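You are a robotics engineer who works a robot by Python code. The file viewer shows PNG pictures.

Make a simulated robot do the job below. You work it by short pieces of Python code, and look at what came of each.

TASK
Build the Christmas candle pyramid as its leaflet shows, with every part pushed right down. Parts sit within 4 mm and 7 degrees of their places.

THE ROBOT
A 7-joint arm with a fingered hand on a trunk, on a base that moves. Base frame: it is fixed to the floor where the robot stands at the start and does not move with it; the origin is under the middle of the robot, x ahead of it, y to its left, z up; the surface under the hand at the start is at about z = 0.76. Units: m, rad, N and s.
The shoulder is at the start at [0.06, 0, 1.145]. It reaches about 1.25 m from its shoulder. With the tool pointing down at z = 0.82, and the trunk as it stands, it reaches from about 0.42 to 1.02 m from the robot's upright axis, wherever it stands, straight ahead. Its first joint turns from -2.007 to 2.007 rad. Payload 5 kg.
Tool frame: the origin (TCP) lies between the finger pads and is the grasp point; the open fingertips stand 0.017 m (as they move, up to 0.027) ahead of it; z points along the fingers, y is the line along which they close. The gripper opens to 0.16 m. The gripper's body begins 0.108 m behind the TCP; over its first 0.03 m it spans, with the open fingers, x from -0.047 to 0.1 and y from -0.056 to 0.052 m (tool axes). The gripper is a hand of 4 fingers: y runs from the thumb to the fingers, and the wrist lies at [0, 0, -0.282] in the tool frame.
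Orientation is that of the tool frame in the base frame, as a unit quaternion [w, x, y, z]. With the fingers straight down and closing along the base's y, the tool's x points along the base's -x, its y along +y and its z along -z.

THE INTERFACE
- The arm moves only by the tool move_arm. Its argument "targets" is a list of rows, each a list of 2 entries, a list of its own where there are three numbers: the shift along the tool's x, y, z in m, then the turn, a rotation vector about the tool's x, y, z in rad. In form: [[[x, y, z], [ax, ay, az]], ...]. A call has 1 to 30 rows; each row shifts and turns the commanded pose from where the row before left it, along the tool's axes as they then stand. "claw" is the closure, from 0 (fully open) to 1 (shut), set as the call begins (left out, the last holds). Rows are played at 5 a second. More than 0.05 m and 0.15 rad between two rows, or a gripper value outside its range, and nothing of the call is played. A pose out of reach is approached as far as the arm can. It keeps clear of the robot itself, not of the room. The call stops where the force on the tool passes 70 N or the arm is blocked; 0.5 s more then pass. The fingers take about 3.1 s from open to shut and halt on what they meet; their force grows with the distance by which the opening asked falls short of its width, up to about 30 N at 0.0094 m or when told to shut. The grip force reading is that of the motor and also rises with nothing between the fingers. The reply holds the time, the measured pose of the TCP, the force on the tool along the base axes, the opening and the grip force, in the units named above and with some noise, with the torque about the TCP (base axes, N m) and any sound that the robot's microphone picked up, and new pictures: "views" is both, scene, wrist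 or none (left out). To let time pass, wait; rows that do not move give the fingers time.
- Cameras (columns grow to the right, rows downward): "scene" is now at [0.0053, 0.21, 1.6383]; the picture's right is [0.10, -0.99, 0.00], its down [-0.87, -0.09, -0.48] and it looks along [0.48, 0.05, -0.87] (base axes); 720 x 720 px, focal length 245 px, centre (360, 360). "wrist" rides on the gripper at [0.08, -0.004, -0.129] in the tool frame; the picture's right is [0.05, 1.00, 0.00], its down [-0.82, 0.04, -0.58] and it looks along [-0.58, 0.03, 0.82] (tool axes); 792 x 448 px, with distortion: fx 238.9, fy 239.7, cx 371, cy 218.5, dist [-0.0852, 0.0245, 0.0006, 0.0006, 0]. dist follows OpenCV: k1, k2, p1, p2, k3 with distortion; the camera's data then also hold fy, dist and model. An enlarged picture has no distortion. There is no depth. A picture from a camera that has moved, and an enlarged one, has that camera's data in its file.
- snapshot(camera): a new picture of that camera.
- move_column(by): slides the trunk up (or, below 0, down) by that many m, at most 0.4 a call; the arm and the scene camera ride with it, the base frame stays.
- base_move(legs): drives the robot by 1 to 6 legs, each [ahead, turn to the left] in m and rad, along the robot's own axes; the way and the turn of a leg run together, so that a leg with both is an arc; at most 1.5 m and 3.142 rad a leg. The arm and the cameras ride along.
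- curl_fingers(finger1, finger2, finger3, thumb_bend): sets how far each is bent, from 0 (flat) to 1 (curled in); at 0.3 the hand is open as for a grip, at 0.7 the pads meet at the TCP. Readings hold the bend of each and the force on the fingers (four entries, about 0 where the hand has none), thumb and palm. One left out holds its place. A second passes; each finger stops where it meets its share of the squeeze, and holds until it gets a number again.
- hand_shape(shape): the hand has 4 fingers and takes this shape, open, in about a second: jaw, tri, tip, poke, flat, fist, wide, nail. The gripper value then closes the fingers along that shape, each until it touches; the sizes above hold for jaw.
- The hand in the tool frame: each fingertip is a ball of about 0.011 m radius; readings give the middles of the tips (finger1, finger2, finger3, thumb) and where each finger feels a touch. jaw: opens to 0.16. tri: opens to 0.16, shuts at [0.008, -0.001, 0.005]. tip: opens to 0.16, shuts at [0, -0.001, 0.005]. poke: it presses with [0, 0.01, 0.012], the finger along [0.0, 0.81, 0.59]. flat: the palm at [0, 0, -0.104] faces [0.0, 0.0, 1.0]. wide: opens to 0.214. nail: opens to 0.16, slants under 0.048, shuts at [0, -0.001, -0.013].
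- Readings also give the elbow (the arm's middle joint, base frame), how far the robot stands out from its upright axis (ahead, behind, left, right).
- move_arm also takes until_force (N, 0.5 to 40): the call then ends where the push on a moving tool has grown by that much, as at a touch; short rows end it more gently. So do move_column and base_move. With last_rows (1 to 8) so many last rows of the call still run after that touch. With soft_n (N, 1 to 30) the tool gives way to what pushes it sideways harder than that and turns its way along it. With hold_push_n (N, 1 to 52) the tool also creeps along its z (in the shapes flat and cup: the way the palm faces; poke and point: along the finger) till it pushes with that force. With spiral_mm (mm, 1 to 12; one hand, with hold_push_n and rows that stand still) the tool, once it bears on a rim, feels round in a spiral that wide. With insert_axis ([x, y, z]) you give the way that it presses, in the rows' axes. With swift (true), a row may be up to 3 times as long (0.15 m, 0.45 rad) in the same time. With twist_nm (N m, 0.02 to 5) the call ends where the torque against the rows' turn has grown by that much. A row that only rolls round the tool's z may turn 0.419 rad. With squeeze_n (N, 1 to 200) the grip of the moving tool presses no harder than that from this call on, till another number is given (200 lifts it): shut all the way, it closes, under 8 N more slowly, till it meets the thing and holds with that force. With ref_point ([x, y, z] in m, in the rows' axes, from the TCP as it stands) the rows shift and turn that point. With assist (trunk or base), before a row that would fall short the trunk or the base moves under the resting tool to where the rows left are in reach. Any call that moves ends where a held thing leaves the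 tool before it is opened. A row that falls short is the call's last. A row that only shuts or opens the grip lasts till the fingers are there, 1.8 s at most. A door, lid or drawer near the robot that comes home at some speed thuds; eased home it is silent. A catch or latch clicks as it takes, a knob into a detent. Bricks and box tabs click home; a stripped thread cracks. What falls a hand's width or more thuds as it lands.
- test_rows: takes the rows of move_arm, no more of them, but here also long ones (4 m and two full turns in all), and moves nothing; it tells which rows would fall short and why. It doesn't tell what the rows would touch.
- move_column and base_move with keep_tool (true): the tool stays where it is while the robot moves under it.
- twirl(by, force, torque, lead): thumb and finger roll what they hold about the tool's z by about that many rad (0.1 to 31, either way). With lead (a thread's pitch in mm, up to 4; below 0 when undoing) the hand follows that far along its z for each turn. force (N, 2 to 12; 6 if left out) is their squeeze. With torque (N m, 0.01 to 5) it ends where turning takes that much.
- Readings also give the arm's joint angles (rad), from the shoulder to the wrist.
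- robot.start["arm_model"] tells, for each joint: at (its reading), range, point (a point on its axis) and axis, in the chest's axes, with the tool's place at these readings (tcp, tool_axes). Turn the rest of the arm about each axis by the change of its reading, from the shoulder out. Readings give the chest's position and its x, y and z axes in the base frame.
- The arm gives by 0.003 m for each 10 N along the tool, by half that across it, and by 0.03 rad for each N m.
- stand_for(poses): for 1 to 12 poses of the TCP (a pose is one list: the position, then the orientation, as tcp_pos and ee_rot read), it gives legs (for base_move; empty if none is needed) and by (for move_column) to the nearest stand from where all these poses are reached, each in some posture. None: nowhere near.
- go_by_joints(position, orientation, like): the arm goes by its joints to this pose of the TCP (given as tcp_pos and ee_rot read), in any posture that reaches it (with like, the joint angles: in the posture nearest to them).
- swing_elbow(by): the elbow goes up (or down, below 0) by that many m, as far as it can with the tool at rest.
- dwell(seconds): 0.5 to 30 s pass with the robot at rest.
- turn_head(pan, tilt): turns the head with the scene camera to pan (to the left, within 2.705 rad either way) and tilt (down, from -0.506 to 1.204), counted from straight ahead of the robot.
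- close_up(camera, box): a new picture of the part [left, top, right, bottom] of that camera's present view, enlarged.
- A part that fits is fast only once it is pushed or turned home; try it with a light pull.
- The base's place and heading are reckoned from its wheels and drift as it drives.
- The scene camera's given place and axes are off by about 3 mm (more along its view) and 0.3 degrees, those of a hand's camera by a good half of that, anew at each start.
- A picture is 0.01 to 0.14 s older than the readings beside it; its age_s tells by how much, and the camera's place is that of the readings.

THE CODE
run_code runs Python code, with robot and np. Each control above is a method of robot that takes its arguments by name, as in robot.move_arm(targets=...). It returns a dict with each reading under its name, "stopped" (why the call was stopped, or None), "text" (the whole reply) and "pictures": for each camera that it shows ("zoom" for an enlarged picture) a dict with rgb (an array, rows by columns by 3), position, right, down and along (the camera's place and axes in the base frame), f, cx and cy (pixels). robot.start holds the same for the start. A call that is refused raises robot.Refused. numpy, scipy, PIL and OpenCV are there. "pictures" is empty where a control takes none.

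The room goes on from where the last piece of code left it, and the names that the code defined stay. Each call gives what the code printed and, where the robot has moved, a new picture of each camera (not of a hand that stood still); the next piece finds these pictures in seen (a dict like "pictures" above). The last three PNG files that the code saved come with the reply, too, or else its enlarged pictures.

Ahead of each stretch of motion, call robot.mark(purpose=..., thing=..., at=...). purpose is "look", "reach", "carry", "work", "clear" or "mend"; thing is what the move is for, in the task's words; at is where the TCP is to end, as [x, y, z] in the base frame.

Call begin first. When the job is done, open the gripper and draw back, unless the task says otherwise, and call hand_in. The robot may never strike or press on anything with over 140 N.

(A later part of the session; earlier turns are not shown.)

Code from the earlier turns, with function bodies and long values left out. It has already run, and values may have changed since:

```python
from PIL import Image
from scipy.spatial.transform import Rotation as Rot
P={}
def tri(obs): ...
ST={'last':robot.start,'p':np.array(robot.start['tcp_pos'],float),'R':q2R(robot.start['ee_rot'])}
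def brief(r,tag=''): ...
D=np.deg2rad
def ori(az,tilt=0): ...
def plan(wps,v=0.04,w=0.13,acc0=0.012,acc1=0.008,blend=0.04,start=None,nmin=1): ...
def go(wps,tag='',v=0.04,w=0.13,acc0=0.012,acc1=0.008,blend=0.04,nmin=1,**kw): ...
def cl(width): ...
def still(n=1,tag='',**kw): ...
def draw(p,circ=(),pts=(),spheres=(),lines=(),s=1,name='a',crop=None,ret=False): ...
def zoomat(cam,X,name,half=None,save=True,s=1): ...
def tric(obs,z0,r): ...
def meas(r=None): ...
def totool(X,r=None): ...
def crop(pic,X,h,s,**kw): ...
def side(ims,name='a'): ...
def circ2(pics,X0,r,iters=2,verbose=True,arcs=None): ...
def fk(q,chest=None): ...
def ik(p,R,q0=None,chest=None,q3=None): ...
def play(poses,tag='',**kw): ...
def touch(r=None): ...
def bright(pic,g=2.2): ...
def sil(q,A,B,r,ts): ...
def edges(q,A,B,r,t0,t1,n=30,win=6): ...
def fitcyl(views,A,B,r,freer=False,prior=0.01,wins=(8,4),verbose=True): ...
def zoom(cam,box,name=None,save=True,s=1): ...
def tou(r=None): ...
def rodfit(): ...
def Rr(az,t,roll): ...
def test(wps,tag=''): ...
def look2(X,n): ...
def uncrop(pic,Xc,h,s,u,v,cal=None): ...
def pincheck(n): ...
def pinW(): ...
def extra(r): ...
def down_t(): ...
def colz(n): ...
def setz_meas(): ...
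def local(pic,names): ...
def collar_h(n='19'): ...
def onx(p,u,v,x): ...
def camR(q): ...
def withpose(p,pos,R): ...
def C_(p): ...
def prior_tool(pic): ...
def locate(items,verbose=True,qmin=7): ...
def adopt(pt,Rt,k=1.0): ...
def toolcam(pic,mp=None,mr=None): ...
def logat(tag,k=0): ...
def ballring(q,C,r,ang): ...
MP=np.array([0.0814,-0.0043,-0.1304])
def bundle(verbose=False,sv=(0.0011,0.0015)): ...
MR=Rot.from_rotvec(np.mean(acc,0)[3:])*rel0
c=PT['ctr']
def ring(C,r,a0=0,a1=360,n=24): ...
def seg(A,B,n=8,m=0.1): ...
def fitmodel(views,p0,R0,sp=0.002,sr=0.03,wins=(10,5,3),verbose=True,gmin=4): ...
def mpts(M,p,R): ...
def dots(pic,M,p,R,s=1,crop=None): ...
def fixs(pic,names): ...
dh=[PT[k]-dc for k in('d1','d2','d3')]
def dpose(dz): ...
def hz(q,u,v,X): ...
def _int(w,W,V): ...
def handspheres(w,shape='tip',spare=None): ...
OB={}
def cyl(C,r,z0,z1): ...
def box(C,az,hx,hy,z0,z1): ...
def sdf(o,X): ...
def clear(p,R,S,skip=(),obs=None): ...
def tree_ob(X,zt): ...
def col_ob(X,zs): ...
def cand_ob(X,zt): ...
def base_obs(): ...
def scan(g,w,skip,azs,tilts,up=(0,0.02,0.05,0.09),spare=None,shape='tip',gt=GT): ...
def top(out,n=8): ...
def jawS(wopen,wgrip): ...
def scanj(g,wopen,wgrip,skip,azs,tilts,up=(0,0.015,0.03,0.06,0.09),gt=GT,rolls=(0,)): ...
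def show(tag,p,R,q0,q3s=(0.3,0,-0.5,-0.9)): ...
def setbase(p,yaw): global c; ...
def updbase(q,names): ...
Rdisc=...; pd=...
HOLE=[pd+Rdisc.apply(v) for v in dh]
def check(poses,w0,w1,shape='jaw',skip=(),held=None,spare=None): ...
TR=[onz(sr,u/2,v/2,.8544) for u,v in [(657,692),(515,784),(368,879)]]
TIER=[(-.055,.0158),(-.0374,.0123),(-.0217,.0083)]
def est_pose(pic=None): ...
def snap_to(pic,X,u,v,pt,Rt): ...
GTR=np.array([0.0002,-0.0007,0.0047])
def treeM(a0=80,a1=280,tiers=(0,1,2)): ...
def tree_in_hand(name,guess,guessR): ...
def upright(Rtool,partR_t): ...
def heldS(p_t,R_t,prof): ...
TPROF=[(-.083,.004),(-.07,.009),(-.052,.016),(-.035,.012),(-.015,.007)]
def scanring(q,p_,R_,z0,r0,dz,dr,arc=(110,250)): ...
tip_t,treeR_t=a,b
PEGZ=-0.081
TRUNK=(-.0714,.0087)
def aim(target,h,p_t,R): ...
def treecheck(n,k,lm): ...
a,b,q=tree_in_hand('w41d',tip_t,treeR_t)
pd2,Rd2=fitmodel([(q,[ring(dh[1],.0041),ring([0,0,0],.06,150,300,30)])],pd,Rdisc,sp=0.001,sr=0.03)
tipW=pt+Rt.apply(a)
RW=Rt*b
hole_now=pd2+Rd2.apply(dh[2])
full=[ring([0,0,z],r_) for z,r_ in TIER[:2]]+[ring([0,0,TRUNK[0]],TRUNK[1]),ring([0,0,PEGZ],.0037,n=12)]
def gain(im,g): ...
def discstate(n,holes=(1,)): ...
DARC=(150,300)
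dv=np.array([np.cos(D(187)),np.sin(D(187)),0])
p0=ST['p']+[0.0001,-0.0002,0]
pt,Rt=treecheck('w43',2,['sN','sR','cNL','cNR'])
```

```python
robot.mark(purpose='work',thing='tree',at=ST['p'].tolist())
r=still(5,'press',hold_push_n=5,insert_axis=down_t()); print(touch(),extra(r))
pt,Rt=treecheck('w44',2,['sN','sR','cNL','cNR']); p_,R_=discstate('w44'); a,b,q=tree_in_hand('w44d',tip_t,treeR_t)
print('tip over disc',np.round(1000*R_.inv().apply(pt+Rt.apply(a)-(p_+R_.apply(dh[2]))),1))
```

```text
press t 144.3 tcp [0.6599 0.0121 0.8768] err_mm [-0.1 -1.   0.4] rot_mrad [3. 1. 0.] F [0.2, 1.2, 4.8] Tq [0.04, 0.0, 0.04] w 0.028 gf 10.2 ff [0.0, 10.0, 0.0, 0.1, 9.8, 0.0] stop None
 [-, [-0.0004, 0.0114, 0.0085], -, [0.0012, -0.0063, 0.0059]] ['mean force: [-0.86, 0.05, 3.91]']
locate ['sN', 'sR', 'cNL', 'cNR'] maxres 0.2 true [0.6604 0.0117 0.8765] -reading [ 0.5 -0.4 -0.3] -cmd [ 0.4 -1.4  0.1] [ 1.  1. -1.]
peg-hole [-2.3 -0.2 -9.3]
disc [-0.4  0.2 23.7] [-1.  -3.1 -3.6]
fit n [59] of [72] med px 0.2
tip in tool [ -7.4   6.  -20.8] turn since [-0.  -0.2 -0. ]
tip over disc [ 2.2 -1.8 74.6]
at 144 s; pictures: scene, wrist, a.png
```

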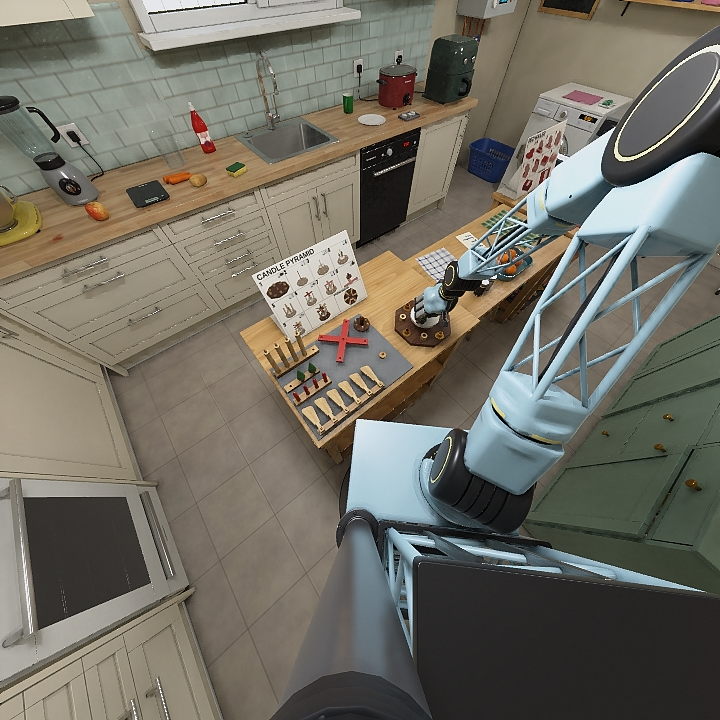

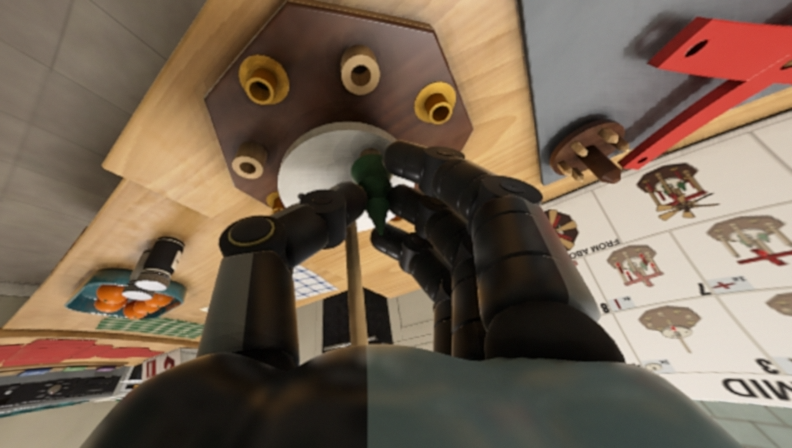

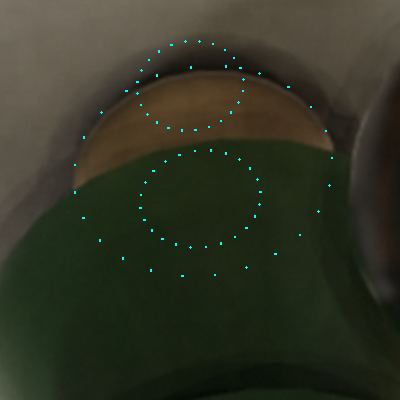

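```python
def extra(r): return [l for l in r['text'].split('\n') if not any(l.startswith(k) for k in ('time','tcp_pos','ee_rot','force','mean f','wrist_t','width','grasp_f','shape','bend','finger','touch','joint','elbow','trunk','robot x','stands','chest','head','stopped'))]
robot.mark(purpose='clear',thing='tree',at=(ST['p']+[-0.03,0,0.07]).tolist())
adopt(pt,Rt,0.5); ST['p'][2]=pt[2]-0.0012
p0=ST['p'].copy();R0=ST['R']
r=play([(p0+[0,0,0.0015],R0),(p0+[0,0,0.0035],R0)],'ease')
r=still(2,'open',claw=cl(0.03)); print(r['fingertips'])
OB['ptree2']=tree_ob(HOLE[2],HOLE[2][2]+.0745)
g=np.array([*TR[1][:2],0.8288]); o=scanj(g,.028,.016,['tree1'],range(170,200,5),(15,18)); print(top(o,5))
Rp=ori(185,16)*Rot.from_rotvec([D(-2),0,0]); tg=g-Rp.apply(GTR); p0=ST['p'].copy()
poses=plan([(p0+[-0.003,0,0.045],R0,0.02),(p0+[-0.07,0.04,0.09],R0,0.06),(tg+[0.02,-0.1,0.14],Rp,0.08),(tg+[-0.002,-0.002,0.08],Rp,0.035),(tg,Rp)],v=0.045,acc0=0.006,acc1=0.003)
if check(poses,0.03,0.028)>0.001:
    robot.mark(purpose='reach',thing='tree',at=tg.tolist())
    r=play(poses,'to tree',claw=cl(0.028))
    zoom('wrist',[280,120,460,250],'w45',save=False); pt,Rt=est_pose('w45'); P['w45']=withpose(P['w45'],pt+Rt.apply(MP),Rt*MR)
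    a,b=fitmodel([(P['w45'],treeM(100,260)+[ring([0,0,0],.001,n=12)])],TR[1],Rot.identity(),sp=0.001,sr=0.005,wins=(14,8,4,3))
    print('grip point in tool',np.round(1000*Rt.inv().apply(a+[0,0,-.0256]-pt),1),'wanted',GTR*1000)
    zoomat('scene',c+[0,0,0.05],'s45',save=False)
    side([dots('w45',treeM()+[ring([0,0,0],.001,n=12)],a,b,crop=(200,0,600,447)),draw('s45',ret=True,s=1.2,crop=(200,180,660,640))])
```

```text
ease t 145.2 tcp [0.659  0.0102 0.8773] err_mm [-1.2 -2.2 -1.5] rot_mrad [2. 0. 1.] F [0.0, 0.0, 0.3] Tq [-0.01, 0.0, 0.02] w 0.028 gf 8.7 ff [0.1, 8.4, 0.0, 0.1, 8.4, 0.1] stop None
open t 147.0 tcp [0.6591 0.0105 0.8774] err_mm [-1.1 -1.9 -1.4] rot_mrad [-2.  2.  0.] F [-0.5, -0.3, 0.3] Tq [0.02, -0.01, 0.0] w 0.0295 gf 0.0 ff [0.0, 0.0, 0.1, 0.0, 0.1, 0.0] stop None
[[0.0296, 0.0263, 0.0075], [0.0002, 0.0245, 0.0078], [-0.0304, 0.025, 0.006], [-0.0008, -0.0275, 0.0036]]
(185, 15):8tree0 (185, 18):7cand1 (180, 15):6cand1 (190, 15):6tree0 (190, 18):5tree0
rows 27 min clearance mm 2.1 tree1 row 26
to tree t 152.7 tcp [0.3753 0.4676 0.8329] err_mm [ 0.2 -1.6 -0.5] rot_mrad [ 2.  5. -5.] F [-0.5, -0.4, 0.4] Tq [-0.02, -0.02, 0.0] w 0.0287 gf 0.1 ff [0.1, 0.0, 0.0, 0.1, 0.0, 0.0] stop None
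fit n [70] of [72] med px 0.25
grip point in tool [ 1.5 -0.3  2.9] wanted [ 0.2 -0.7  4.7]
at 153 s; pictures: scene, wrist, a.png
```

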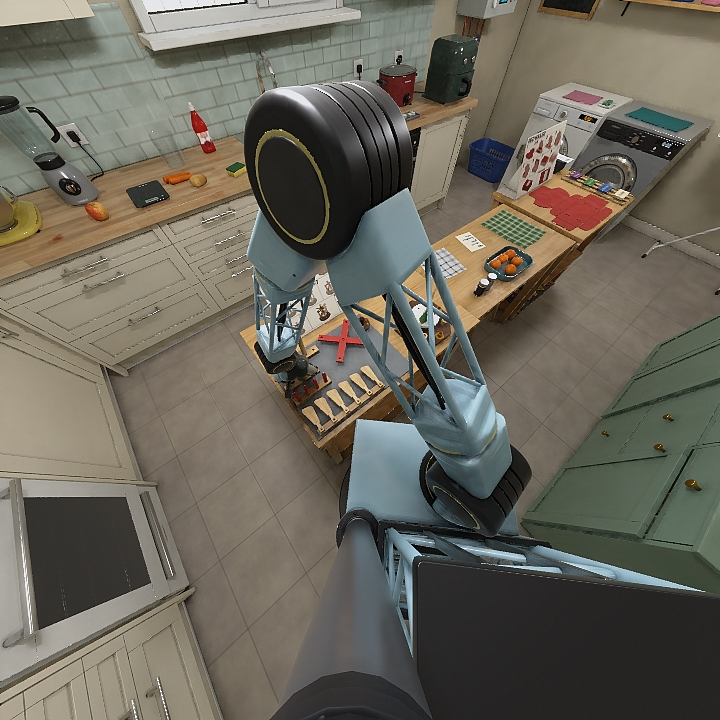

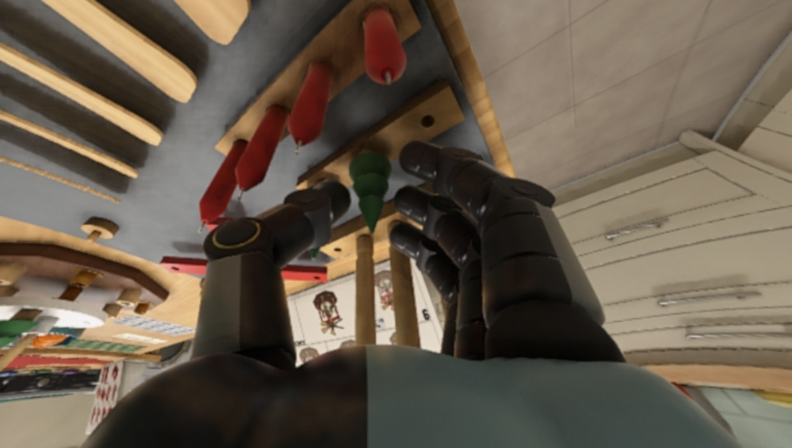

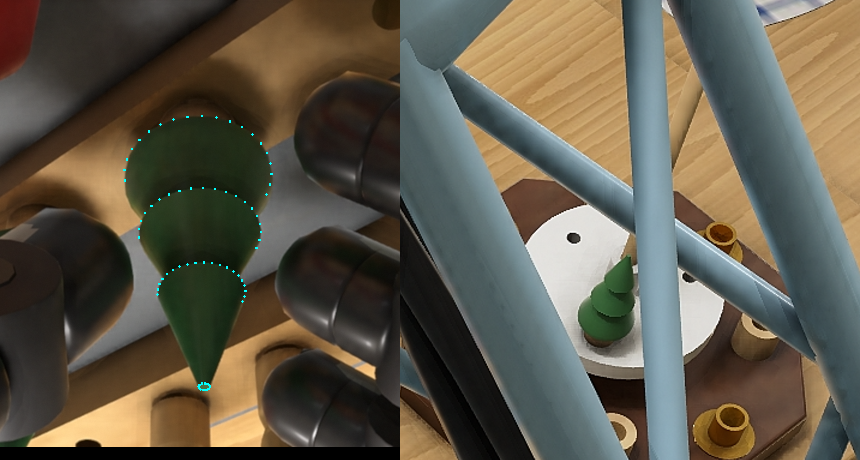

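```python
xh=np.array([np.cos(D(185)),np.sin(D(185)),0]); pn=ST['p']+xh*0.0018+[0,0,0.0005]
r=play([(pn,ST['R'])]*2,'centre',squeeze_n=15); print(r['bend'])
def tree_meas(name,a_t,b_t,arc=(100,260),sp=0.0015):
    zoom('wrist',[280,120,460,250],name,save=False); q=toolcam(name)
    M=treeM(*arc)+[ring([0,0,0],.001,n=12)]
    a,b=fitmodel([(q,M)],a_t,b_t,sp=sp,sr=0.02,wins=(14,8,4,3)); g=a+b.apply([0,0,-.0256]); up=b.apply([0,0,1])
    print('grip pt in tool',np.round(g*1000,1),'x_h',round(1000*(g[0]*-up[2]+g[2]*up[0]),1),'turn',np.round(np.rad2deg((b*b_t.inv()).as_rotvec()),1)); return a,b,q
a_t,b_t,q=tree_meas('w46',Rt.inv().apply(a-pt-(xh*0.0018+[0,0,0.0005])),Rt.inv())
r=robot.curl_fingers(finger2=0.75,thumb_bend=0.75); brief(r,'curl'); print(r['bend'],r['fingertips'],touch())
a_t,b_t,q=tree_meas('w47',a_t,b_t,(120,240))
side([dots(q,treeM()+[ring([0,0,0],.001,n=12)],a_t,b_t,crop=(200,0,600,447))])
```

```text
centre t 153.2 tcp [0.3745 0.468  0.8334] err_mm [ 1.2 -1.  -0.5] rot_mrad [ 1.  3. -1.] F [-0.7, 0.0, 0.1] Tq [0.02, 0.01, 0.01] w 0.0287 gf 0.1 ff [0.1, 0.0, 0.0, 0.1, 0.0, 0.1] stop None
[0.63, 0.63, 0.63, 0.63]
fit n [70] of [72] med px 0.23
grip pt in tool [0.8 0.3 3.7] x_h -0.3 turn [ 0.1  0.1 -0. ]
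curl t 154.2 tcp [0.374  0.4675 0.8342] err_mm [ 0.7 -1.5  0.3] rot_mrad [ 2.  3. -3.] F [0.3, -0.8, 3.8] Tq [-0.07, -0.02, -0.01] w 0.0364 gf 6.2 ff [0.0, 4.9, 0.0, 0.1, 7.7, 0.0] stop None
[0.63, 0.67, 0.63, 0.68] [[0.03, 0.0248, 0.0056], [-0.0002, 0.0184, 0.0058], [-0.0299, 0.0244, 0.0066], [0.0002, -0.0172, 0.0046]]  [-, [-0.0001, 0.0105, 0.0069], -, [0.0015, -0.0065, 0.0074]]
fit n [64] of [72] med px 0.24
grip pt in tool [1.1 2.2 4.3] x_h -0.1 turn [ 0.6 -0.2 -0.1]
at 154 s; pictures: scene, wrist, a.png
```

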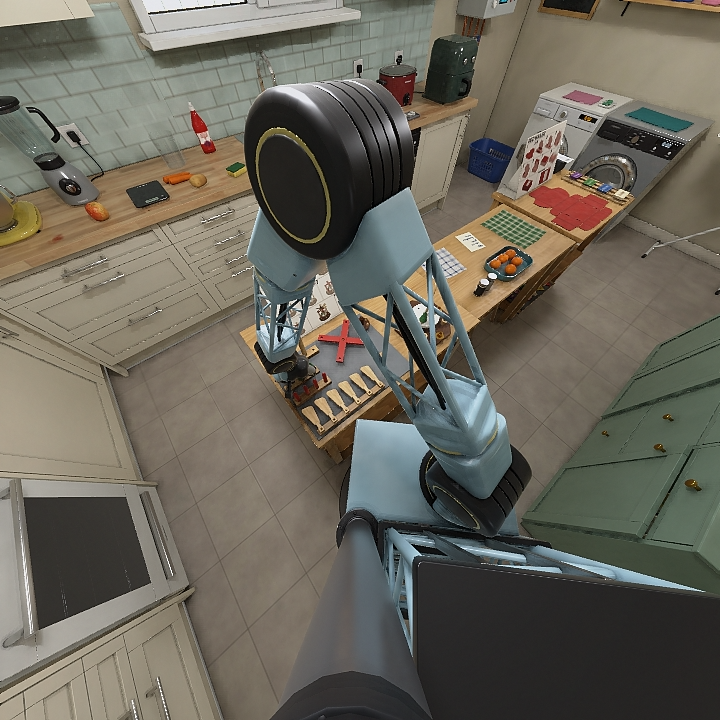

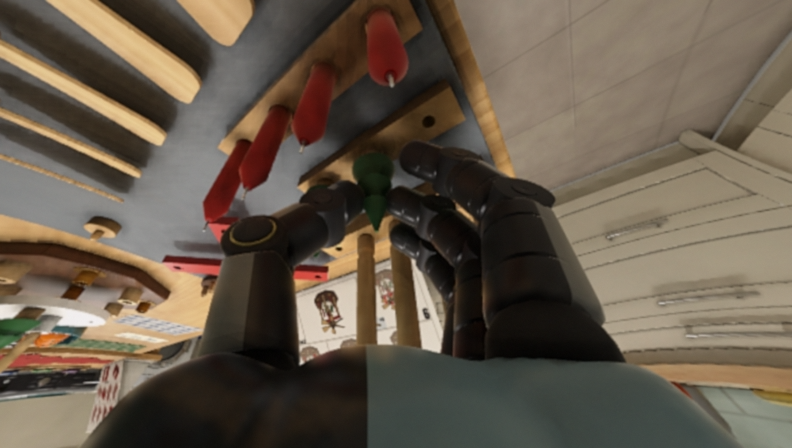

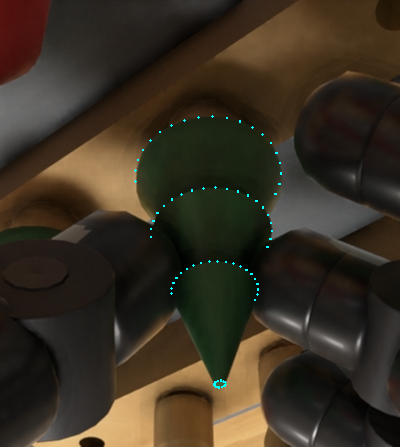

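```python
del OB['tree1']
def pinchS(wg,wo):
    A=handspheres(wg,'jaw');B=handspheres(wo,'jaw'); out=lambda S:(np.abs(np.abs(S[:,0])-.03)<.006)&(S[:,2]>-.1)&(S[:,1]>-.01)
    return np.vstack([A[~out(A)],B[out(B)]])
def checkS(poses,S,skip=()):
    d=[clear(p,R,S,skip) for p,R in poses]; i=int(np.argmin([v[0] for v in d])); print('rows',len(poses),'min clearance mm',round(d[i][0]*1000,1),d[i][1],'row',i); return d[i][0]
Sp=np.vstack([pinchS(.016,.03),handspheres(.032,'jaw')])
for k,azs in[(0,range(45,95,5)),(1,range(285,335,5))]:
    print([(az,)+(lambda d:(round(d[0]*1000),d[1]))(min((clear(HOLE[k]+[0,0,.049+h]-ori(az,16).apply(GTR),ori(az,16),Sp) for h in(0,.02,.04)),key=lambda v:v[0])) for az in azs])
tip_t,treeR_t=a_t+[0,0.001,0],b_t
Rq=upright(ori(62,16),treeR_t); tg=aim(HOLE[0],0.0852+0.013,tip_t,Rq); p0=ST['p'].copy(); xq=Rq.apply([1,0,0])*[1,1,0]
poses=plan([(p0+[0,0,0.04],ST['R'],0.015),(p0+[0.0,-0.025,0.12],ori(180,15),0.06),([0.52,0.27,1.0],ori(130,14),0.1),(tg+[-0.01,0.07,0.06],ori(70,16),0.04),(tg+[0,0,0.022],Rq,0.012),(tg,Rq)],v=0.045,w=0.145,acc0=0.003,acc1=0.003)
if checkS(poses[3:],np.vstack([pinchS(.016,.03),heldS(tip_t,treeR_t,TPROF)]))>0.003:
    robot.mark(purpose='carry',thing='tree',at=(tg-[0,0,.024]).tolist())
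    r=play(poses,'carry'); print(r['fingertips'],touch(),r['joint angles'])
    tip_t,treeR_t,q=tree_meas('w48',tip_t,treeR_t,(120,240))
    zoom('wrist',[300,105,432,180],'w48b',save=False); zoom('wrist',[220,20,470,200],'w48c',save=False); zoomat('scene',c+[0,0,0.05],'s48',save=False)
    side([draw('w48b',ret=True,crop=(200,50,650,447)),crop('s48',HOLE[0]+[0,0,.03],230,4)])
```

```text
[(45, 13, 'shaft'), (50, 16, 'shaft'), (55, 17, 'shaft'), (60, 16, 'shaft'), (65, 14, 'shaft'), (70, 13, 'shaft'), (75, 11, 'shaft'), (80, 9, 'shaft'), (85, 6, 'shaft'), (90, 4, 'shaft')]
[(285, 12, 'ptree2'), (290, 15, 'ptree2'), (295, 17, 'shaft'), (300, 15, 'shaft'), (305, 14, 'shaft'), (310, 13, 'shaft'), (315, 11, 'shaft'), (320, 9, 'shaft'), (325, 6, 'shaft'), (330, 4, 'shaft')]
rows 31 min clearance mm 10.8 disc row 30
carry t 160.7 tcp [0.7276 0.0373 0.927 ] err_mm [-1.5  0.8 -0.9] rot_mrad [1. 3. 1.] F [-1.5, 0.0, -0.3] Tq [0.01, -0.02, 0.02] w 0.0366 gf 5.2 ff [0.0, 5.2, 0.1, 0.0, 4.9, 0.0] stop None
carry t 161.9 tcp [0.7311 0.0293 0.9029] err_mm [ 1.2 -1.7 -1. ] rot_mrad [ 2.  4. -6.] F [0.2, -0.2, -0.4] Tq [0.02, 0.02, -0.03] w 0.0366 gf 5.8 ff [0.1, 5.1, 0.0, 0.0, 4.9, 0.0] stop None
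[[0.03, 0.0248, 0.0056], [-0.0002, 0.0184, 0.0058], [-0.0298, 0.025, 0.0059], [0.0002, -0.0172, 0.0046]]  [-, [-0.0005, 0.0097, 0.0072], -, [0.0015, -0.0071, 0.0062]] [-0.159, 0.728, -0.019, 1.684, -0.302, 0.885, 0.853]
fit n [61] of [72] med px 0.23
grip pt in tool [1.2 2.3 5.4] x_h -0.3 turn [-1.1 -0.6  0.1]
at 162 s; pictures: scene, wrist, a.png
```

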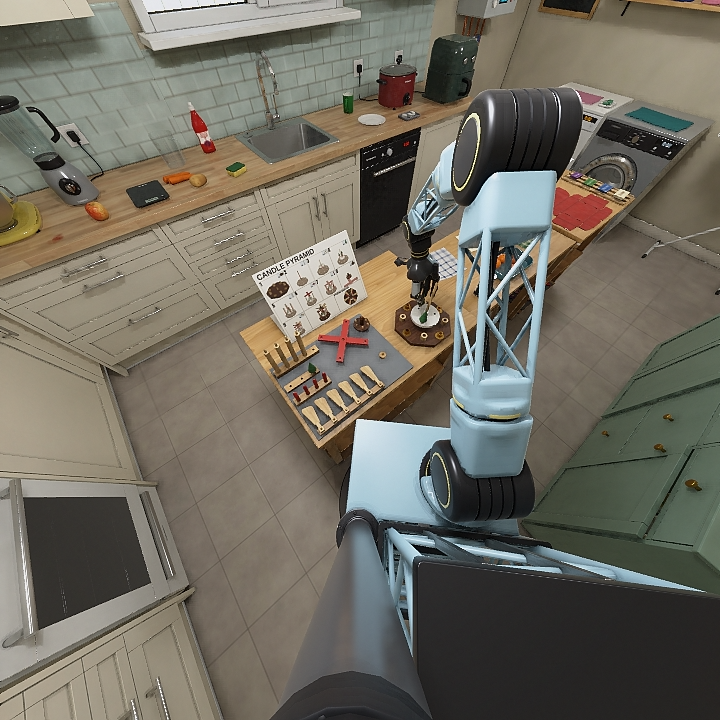

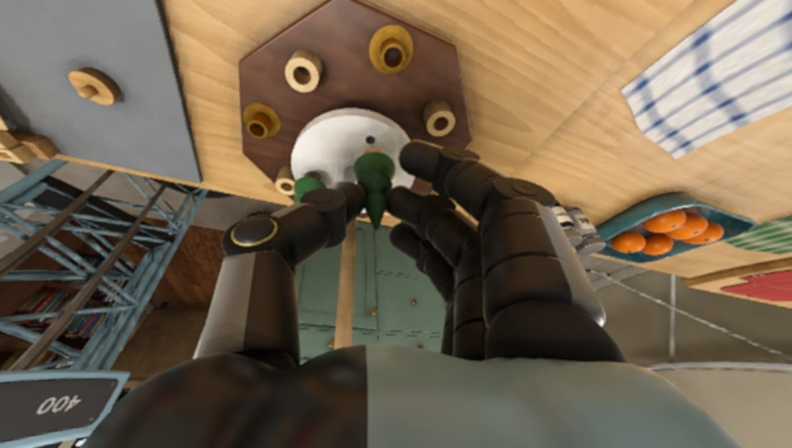

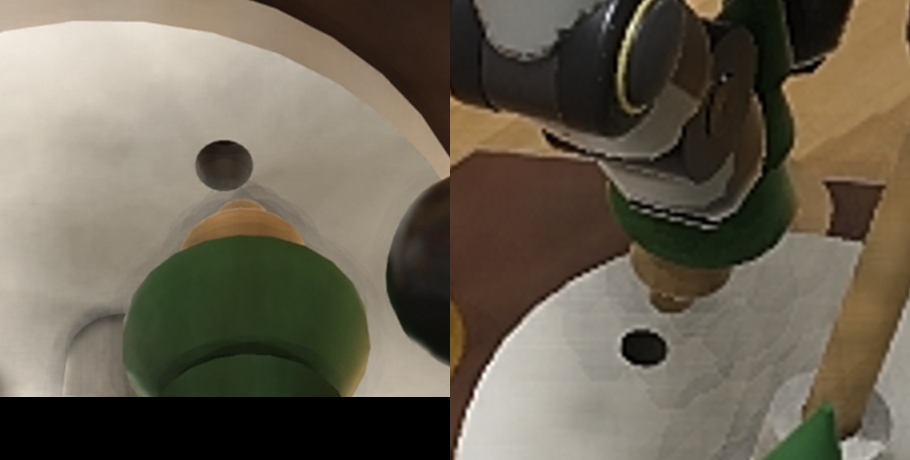

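```python
print(fixs('s48',['sN','sL','sR','cNL','cNR']))
pt,Rt=locate([('w48c',['sL','sF','cNL','cFL']),('w48b',[]),('w48',[])])
def ringfit(views,X0,r,sp=0.003,wins=(10,5,3)):
    return fitmodel([(C_(pic),[ring([0,0,0],r,*arc,20)]) for pic,arc in views],np.array(X0),Rot.identity(),sp=sp,sr=1e-4,wins=wins,verbose=False)[0]
hole=ringfit([('w48b',(0,360)),('s48',(0,360))],HOLE[0],.0041,wins=(20,10,5,3)); print('hole',np.round(1000*(hole-HOLE[0]),1))
tipW=pt+Rt.apply(tip_t); up=(Rt*treeR_t).apply([0,0,1]); print('up',up)
t1_=ringfit([('w48b',(-40,160)),('s48',(100,260))],tipW-up*.055,.0158); print('tier1 vs model',np.round(1000*(t1_-(tipW-up*.055)),1))
tk=ringfit([('w48b',(10,110)),('s48',(100,240))],t1_-up*.0175,.0087); print('trunk from tier1',np.round(1000*(tk-t1_),1))
pg,e=tri([(C_('w48b'),200+238,50+222),(C_('s48'),*uncrop('s48',HOLE[0]+[0,0,.03],230,4,671-450,297))]); print('peg manual',np.round(1000*(pg-t1_),1),e)
pg=ringfit([('w48b',(30,90)),('s48',(110,220))],pg,.0038,sp=0.001,wins=(4,3)); print('peg from tier1',np.round(1000*(pg-t1_),1),'peg-hole',np.round(1000*(pg-hole),1),'nominal',np.round(1000*(tipW+up*PEGZ-hole),1))
M=[ring(pg,.0038),ring(tk,.0087),ring(t1_,.0158),ring(hole,.0041)];I=Rot.identity();Z=np.zeros(3)
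side([dots('w48b',M,Z,I,s=2,crop=(pg,200)),dots('s48',M,Z,I,s=8,crop=(pg,200))])
```

```text
[[-0.1, 0.5], [-0.2, 0.6], [-0.1, 0.5], [-0.1, 0.5]]
locate ['sL', 'sF', 'cNL', 'cFL'] maxres 0.3 true [0.7315 0.0311 0.9028] -reading [ 0.4  1.8 -0.1] -cmd [ 1.6  0.  -1.1] [ 2.  5. -5.]
hole [-1.   0.2  1. ]
up [-0.0065  0.0165  0.9998]
tier1 vs model [-0.6 -1.4 -2.3]
trunk from tier1 [  0.1  -0.2 -16.2]
peg manual [ -0.2  -0.2 -25.6] [np.float64(0.1), np.float64(0.1)]
peg from tier1 [  0.3  -0.5 -25.6] peg-hole [ 1.6 -2.2 12. ] nominal [ 2.  -0.8 13.9]
at 162 s; pictures: a.png
```

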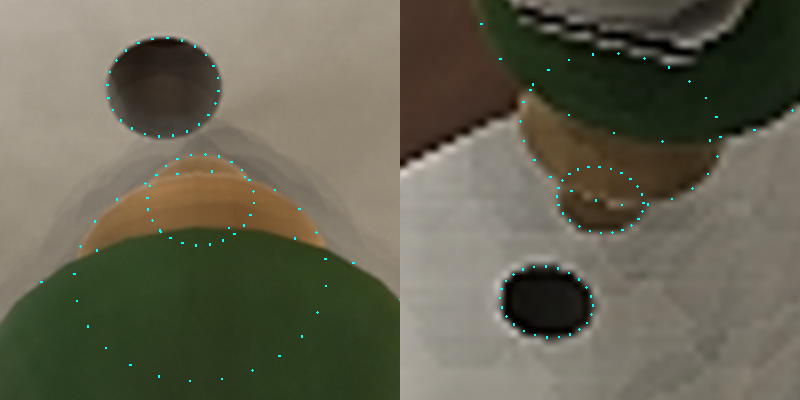

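```python
peg_t=Rt.inv().apply(pg-pt); t1_t=Rt.inv().apply(t1_-pt); HOLE[0]=hole
adopt(pt,Rt,0.6)
Rq=upright(ST['R'],treeR_t)
r=go([(aim(hole,0.008,peg_t,Rq),Rq,0.004),(aim(hole,0.0025,peg_t,Rq),Rq)],'near',acc0=0.003,acc1=0.0012)
def tree_stereo(n,k,lm,slm,azv):
    zoom('wrist',[300,105,432,180],n+'b',save=False); zoom('wrist',[220,20,470,200],n+'c',save=False); zoomat('scene',c+[0,0,0.05],n+'s',save=False); fixs(n+'s',slm)
    pt,Rt=locate([(n+'c',lm),(n+'b',[])]); pg=pt+Rt.apply(peg_t)
    tt=ringfit([(n+'b',(azv-100,azv+100)),(n+'s',SARC)],pt+Rt.apply(t1_t),.0158,sp=0.0007,wins=(5,3)); e=tt-(pt+Rt.apply(t1_t)); print('tier resid',np.round(e*1000,1))
    hole=ringfit([(n+'b',(azv-70,azv+70)),(n+'s',(100,240))],HOLE[k],.0041,sp=0.0004,wins=(4,3)); print('hole moved',np.round(1000*(hole-HOLE[k]),1),'peg-hole',np.round(1000*(pg+e-hole),1))
    M=[ring(pg+e,.0038),ring(tt,.0158),ring(hole,.0041)]
    side([dots(n+'b',M,Z,I,s=2,crop=(hole,160)),dots(n+'s',M,Z,I,s=8,crop=(hole,160))]); return pg+e-hole,pt,Rt
SARC=(100,260)
off,pt,Rt=tree_stereo('w49',0,['sL','sF','cNL','cFL'],['sN','sL','sR','cNL','cNR'],62)
```

```text
near t 163.4 tcp [0.7292 0.0309 0.8919] err_mm [-1.1 -1.4 -1.5] rot_mrad [-4.  1.  2.] F [-0.4, 0.4, 0.1] Tq [-0.03, -0.02, 0.03] w 0.0366 gf 5.1 ff [0.0, 5.1, 0.0, 0.0, 5.0, 0.1] stop None
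locate ['sL', 'sF', 'cFL'] maxres 0.3 true [0.7302 0.0326 0.8927] -reading [1.  1.7 0.8] -cmd [-0.1  0.3 -0.8] [-5.  1.  1.]
tier resid [0.2 0.2 0.5]
hole moved [ 0.  -0.  -0.3] peg-hole [-0.1  0.2  2.5]
at 163 s; pictures: scene, wrist, a.png
```

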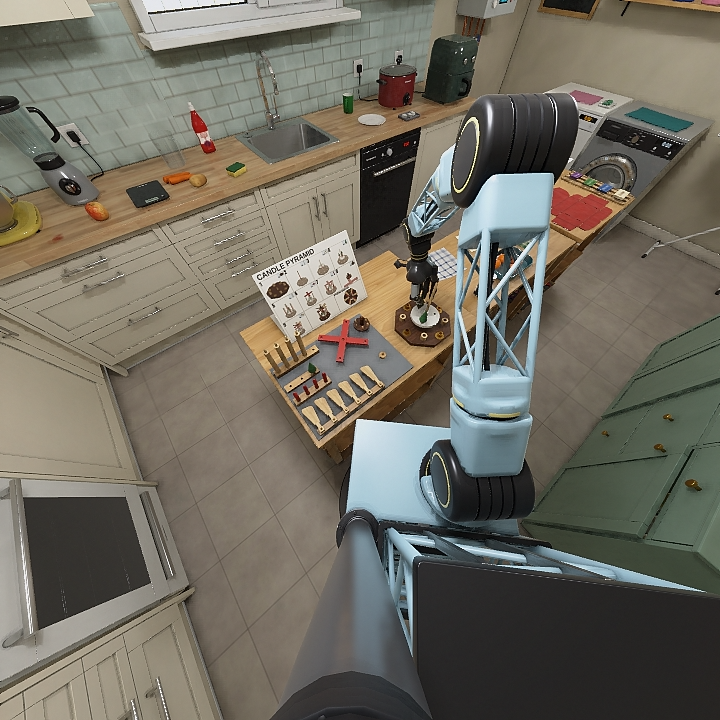

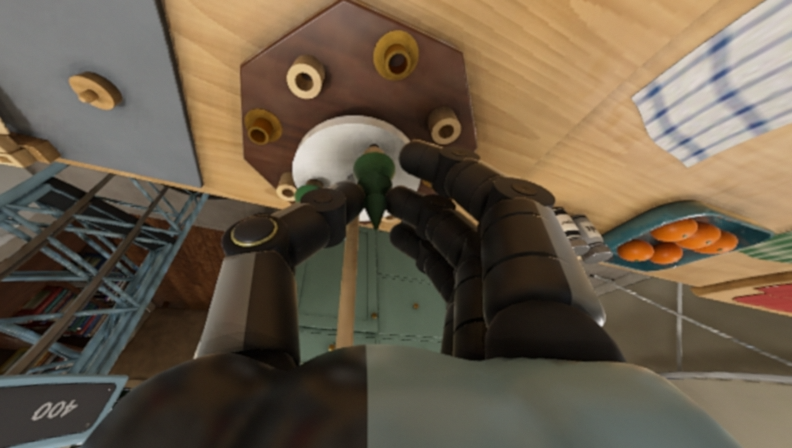

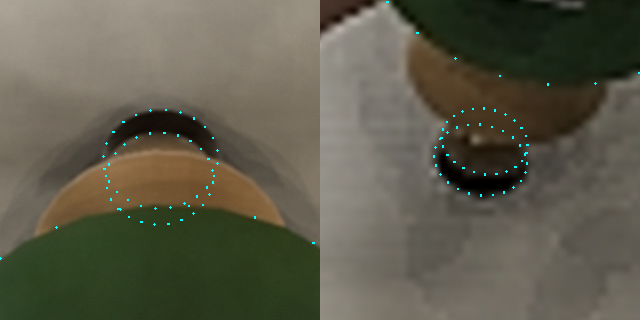

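```python
p0=ST['p'].copy()
zs=[0.001,0.002,0.003,0.004,0.0055,0.007,0.009,0.011,0.013,0.0145,0.016,0.017,0.018,0.019,0.02]
r=play([(p0+[0,0,-z],ST['R']) for z in zs],'in',until_force=3); print(touch(),'down',p0[2]-ST['p'][2])
def tree_seated(n,k,lm,slm,azv):
    zoom('wrist',[220,20,470,200],n+'c',save=False); zoomat('scene',c+[0,0,0.05],n+'s',save=False); fixs(n+'s',slm)
    pt,Rt=locate([(n+'c',lm)])
    p_,R_=fitmodel([(P[n+'c'],[ring([0,0,0],.06,azv-50,azv+50,30)]),(P[n+'s'],[ring([0,0,0],.06,110,250,40)]+[ring(dh[j],.0041) for j in FREE])],pd,Rdisc,sp=0.0006,sr=0.04,wins=(16,10,5,3),verbose=False)
    h=p_+R_.apply(dh[k]); print('disc',np.round((p_-c)*1000,1),np.round(np.rad2deg(R_.as_rotvec()),1),'peg end in disc',np.round(1000*R_.inv().apply(pt+Rt.apply(peg_t)-h),1))
    side([crop(n+'c',h,160,2),crop(n+'s',h,160,6)]); return pt,Rt,p_,R_
FREE=[1]
pt,Rt,p_,R_=tree_seated('w50',0,['sL','sF','cNL','cFL'],['sN','sL','sR','cNL','cNR'],62)
```

```text
in t 166.5 tcp [0.7314 0.0318 0.8788] err_mm [ 1.1 -0.5  0. ] rot_mrad [-4.  1.  2.] F [0.4, 0.4, 1.2] Tq [0.02, 0.02, 0.0] w 0.0364 gf 5.0 ff [0.0, 5.8, 0.1, 0.1, 5.5, 0.0] stop stopped in row 13: the force on the tool changed by as much as was asked; the commanded pose now lies on the row's line, as far along as the tool got
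 [-, [0.0001, 0.0097, 0.0062], -, [0.0008, -0.0065, 0.0071]] down 0.014643177133043528
locate ['sL', 'cFL'] maxres 0.3 true [0.7316 0.0341 0.8784] -reading [ 0.2  2.3 -0.4] -cmd [ 1.3  1.8 -0.4] [-5.  2.  1.]
disc [ 0.6  0.5 24.3] [-2.3  1.4 -2.1] peg end in disc [ 0.5  1.  -9.9]
at 167 s; pictures: scene, wrist, a.png
```

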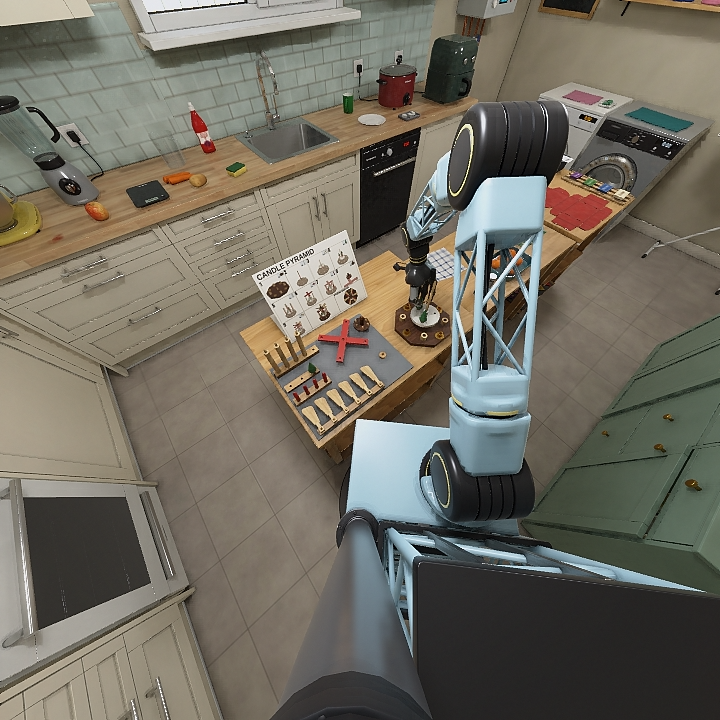

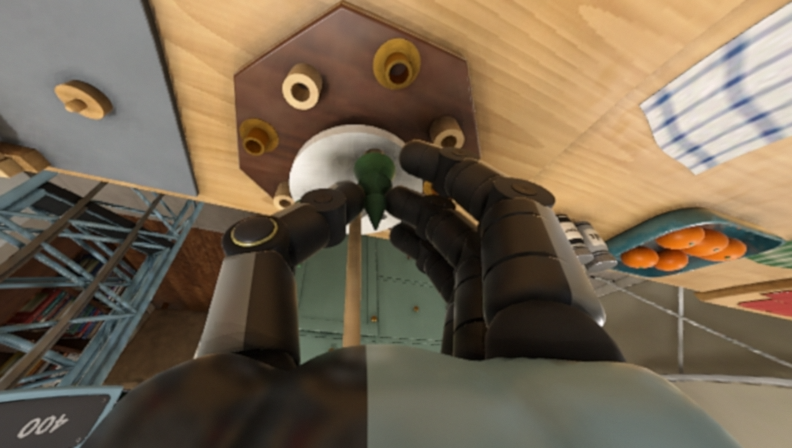

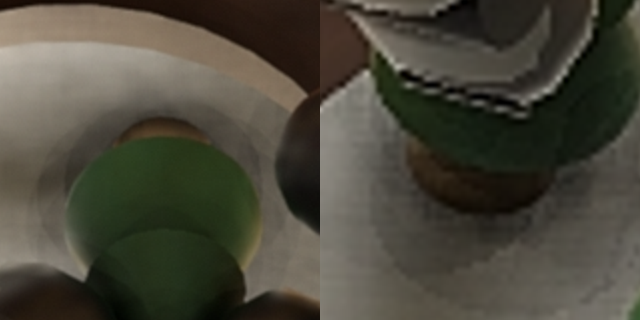

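```python
robot.mark(purpose='clear',thing='tree',at=(ST['p']+[0,0.04,0.08]).tolist())
adopt(pt,Rt,0.5); p0=ST['p'].copy();R0=ST['R']
r=play([(p0+[0,0,0.001],R0),(p0+[0,0,0.002],R0)],'open',claw=cl(0.03)); print(r['fingertips'])
OB['ptree1']=tree_ob(HOLE[0],.9016)
g=np.array([*TR[0][:2],0.8288]); S=handspheres(.029,'jaw')
o=scan(g,.029,['tree0'],range(100,230,10),(16,20),up=(0,.015,.03,.06,.09),shape='jaw'); print(top(o,30))
```

```text
open t 167.4 tcp [0.7296 0.0317 0.8805] err_mm [-1.3 -1.5 -0.1] rot_mrad [-2. -0.  1.] F [-1.3, -0.6, 1.1] Tq [-0.02, 0.02, -0.01] w 0.0213 gf 0.0 ff [0.1, 0.0, 0.0, 0.0, 0.1, 0.1] stop None
[[0.0303, 0.0261, 0.0065], [-0.0006, 0.0203, 0.0047], [-0.0299, 0.0272, 0.0056], [0.0001, -0.0194, 0.0047]]
(200, 20):20cand0 (200, 16):20col1 (210, 16):20cand2 (210, 20):16cand2 (190, 16):15cand0 (220, 16):14cand2 (190, 20):12cand0 (220, 20):10cand2 (180, 16):8cand0 (140, 16):6col0 (180, 20):5cand0 (150, 20):4cand0 (140, 20):4cand1 (130, 16):3cand1 (150, 16):3cand0 (170, 16):3cand0 (130, 20):2cand1 (160, 16):1cand0 (170, 20):1cand0 (160, 20):0cand0 (120, 16):-4col2 (110, 16):-7col1 (120, 20):-8col2 (110, 20):-9col1 (100, 16):-17col3 (100, 20):-21col3
at 168 s; pictures: scene, wrist
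```

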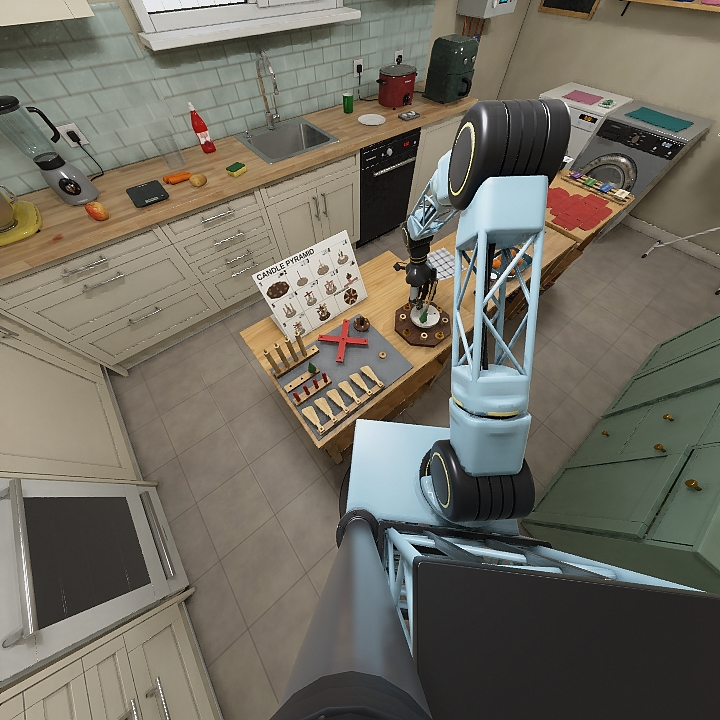

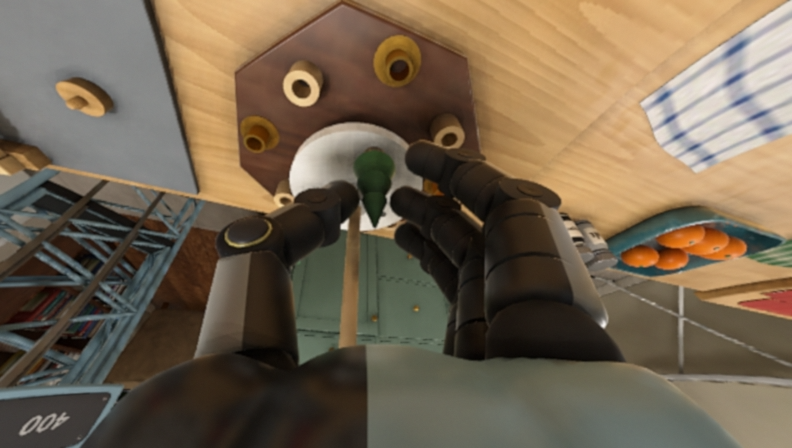

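```python
Rp=ori(194,16)*Rot.from_rotvec([D(-2),0,0]); tg=g-Rp.apply(GTR); p0=ST['p'].copy()
poses=plan([(p0+[0.001,0.002,0.045],R0,0.02),(p0+[0.0,0.08,0.1],ori(72,16),0.06),([0.52,0.26,1.0],ori(140,15),0.1),(tg+[0.0,-0.03,0.11],ori(190,16),0.04),(tg+[0,0,0.05],Rp,0.02),(tg,Rp)],v=0.045,w=0.148,acc0=0.008,acc1=0.004)
def tree_arrive(k,name):
    global a_t,b_t,pt,Rt
    pt,Rt=est_pose(); a_t,b_t,q=tree_meas(name,Rt.inv().apply(TR[k]-pt),Rt.inv(),sp=0.0012)
    side([dots(q,treeM()+[ring([0,0,0],.001,n=12)],a_t,b_t,crop=(200,0,600,447))])
if check(poses,0.03,0.029,skip=['tree0'])>0.001:
    robot.mark(purpose='reach',thing='tree',at=tg.tolist())
    r=play(poses,'to tree',claw=cl(0.029)); print(r['joint angles']); tree_arrive(0,'w51')
```

```text
rows 28 min clearance mm 2.9 ptree1 row 0
to tree t 173.5 tcp [0.4085 0.4332 0.8325] err_mm [-1.5 -0.  -0.9] rot_mrad [-2. -4. -0.] F [-0.5, -0.2, -0.3] Tq [-0.03, 0.01, 0.01] w 0.0291 gf 0.0 ff [0.0, 0.1, 0.0, 0.0, 0.0, 0.1] stop None
[-0.833, 0.604, 0.161, 2.257, -1.393, 0.251, 0.49]
fit n [69] of [72] med px 0.24
grip pt in tool [-0.6  0.5  3.1] x_h -1.5 turn [-0.   0.2  0. ]
at 174 s; pictures: scene, wrist, a.png
```

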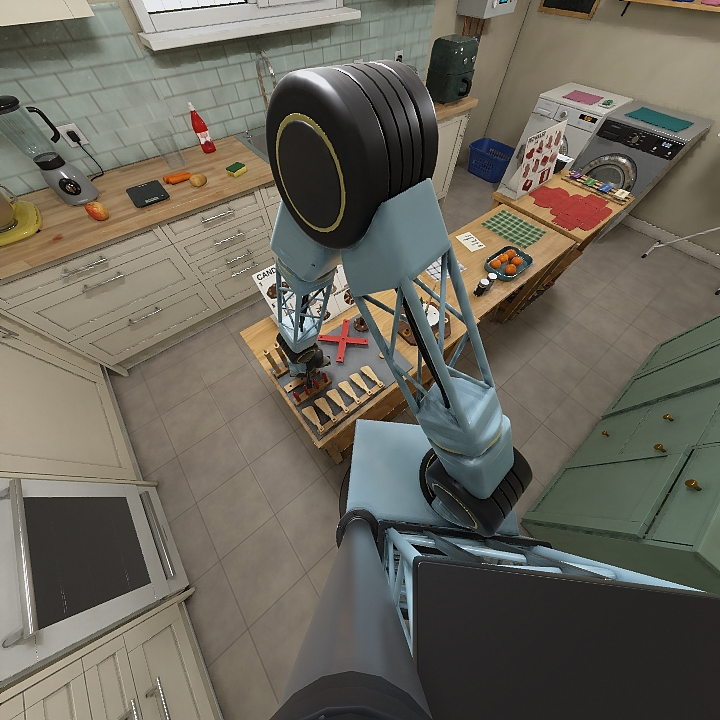

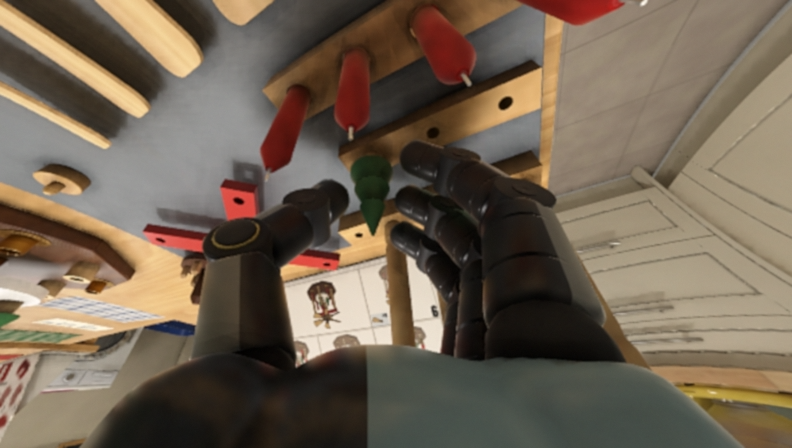

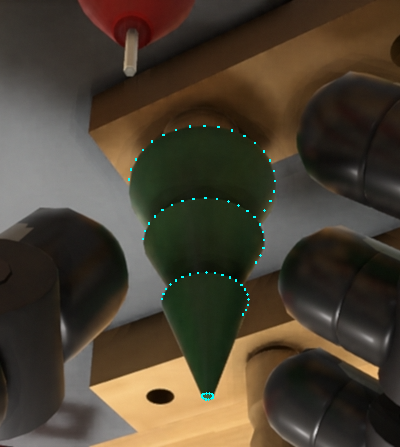

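```python
r=robot.curl_fingers(finger2=0.75,thumb_bend=0.75); brief(r,'curl'); print(r['fingertips'],touch())
a_t,b_t,q=tree_meas('w52',a_t,b_t,(120,240)); del OB['tree0']
tip_t,treeR_t=a_t,b_t
Rq=upright(ori(-62,16),treeR_t); tg=aim(HOLE[1],0.084+0.014,tip_t,Rq); p0=ST['p'].copy()
wps=[(p0+[0,0,0.04],ST['R'],0.015),(p0+[0.005,-0.03,0.12],ori(180,15),0.06),([0.52,0.24,1.02],ori(100,13),0.1),([0.59,0.02,1.04],ori(20,12),0.1),([0.68,-0.11,1.01],ori(-45,16),0.05),(tg+[0.005,-0.02,0.04],Rq,0.02),(tg,Rq)]
poses=plan(wps,v=0.045,w=0.149,acc0=0.003,acc1=0.003)
if checkS(poses[3:],np.vstack([pinchS(.016,.03),heldS(tip_t,treeR_t,TPROF)]))>0.003 and test(wps):
    robot.mark(purpose='carry',thing='tree',at=(tg-[0,0,.024]).tolist())
    r=play(poses,'carry'); print(r['fingertips'],touch(),r['joint angles'])
    tip_t,treeR_t,q=tree_meas('w53',tip_t,treeR_t,(120,240))
    zoom('wrist',[300,105,432,180],'w53b',save=False); zoom('wrist',[220,20,470,200],'w53c',save=False); zoomat('scene',c+[0,0,0.05],'s53',save=False)
    side([draw('w53b',ret=True,crop=(200,50,650,447)),crop('s53',HOLE[1]+[0,0,.03],230,4)])
```

```text
curl t 174.5 tcp [0.4092 0.432  0.8323] err_mm [-0.8 -1.2 -1.1] rot_mrad [-2. -4. -0.] F [0.7, -0.1, 1.5] Tq [-0.03, -0.04, 0.0] w 0.0368 gf 7.3 ff [0.0, 6.3, 0.0, 0.0, 7.4, 0.0] stop None
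[[0.0301, 0.0251, 0.0066], [-0.0001, 0.019, 0.0044], [-0.03, 0.0245, 0.0075], [-0.0006, -0.0174, 0.0029]]  [-, [0.001, 0.0113, 0.006], -, [0.0013, -0.0063, 0.0077]]
fit n [68] of [72] med px 0.2
grip pt in tool [-0.1  2.9  3. ] x_h -0.9 turn [ 1.4 -0.3 -0.2]
rows 44 min clearance mm 10.6 disc row 43
 every row is in reach
carry t 181.0 tcp [0.6003 0.0076 1.0332] err_mm [-2.6 -1.3  0.2] rot_mrad [ 4. -0.  4.] F [0.3, 0.5, -0.9] Tq [-0.04, -0.04, -0.01] w 0.0364 gf 5.9 ff [0.0, 6.5, 0.1, 0.0, 6.4, 0.0] stop None
carry t 184.7 tcp [ 0.7112 -0.0392  0.9041] err_mm [-1.7 -2.   1.9] rot_mrad [ 3. -4.  5.] F [-0.3, 0.9, -0.5] Tq [-0.01, 0.05, -0.01] w 0.0364 gf 6.1 ff [0.1, 6.5, 0.1, 0.0, 6.4, 0.0] stop None
[[0.0301, 0.0251, 0.0066], [-0.0001, 0.019, 0.0044], [-0.03, 0.0245, 0.0075], [-0.0004, -0.017, 0.0036]]  [-, [0.0012, 0.0108, 0.0052], -, [0.0009, -0.0074, 0.007]] [-0.075, 0.754, -0.309, 1.674, 0.473, 1.016, 2.173]
fit n [70] of [72] med px 0.22
grip pt in tool [0.1 2.8 3.1] x_h -0.8 turn [-1.5 -0.1  0.2]
at 185 s; pictures: scene, wrist, a.png
```

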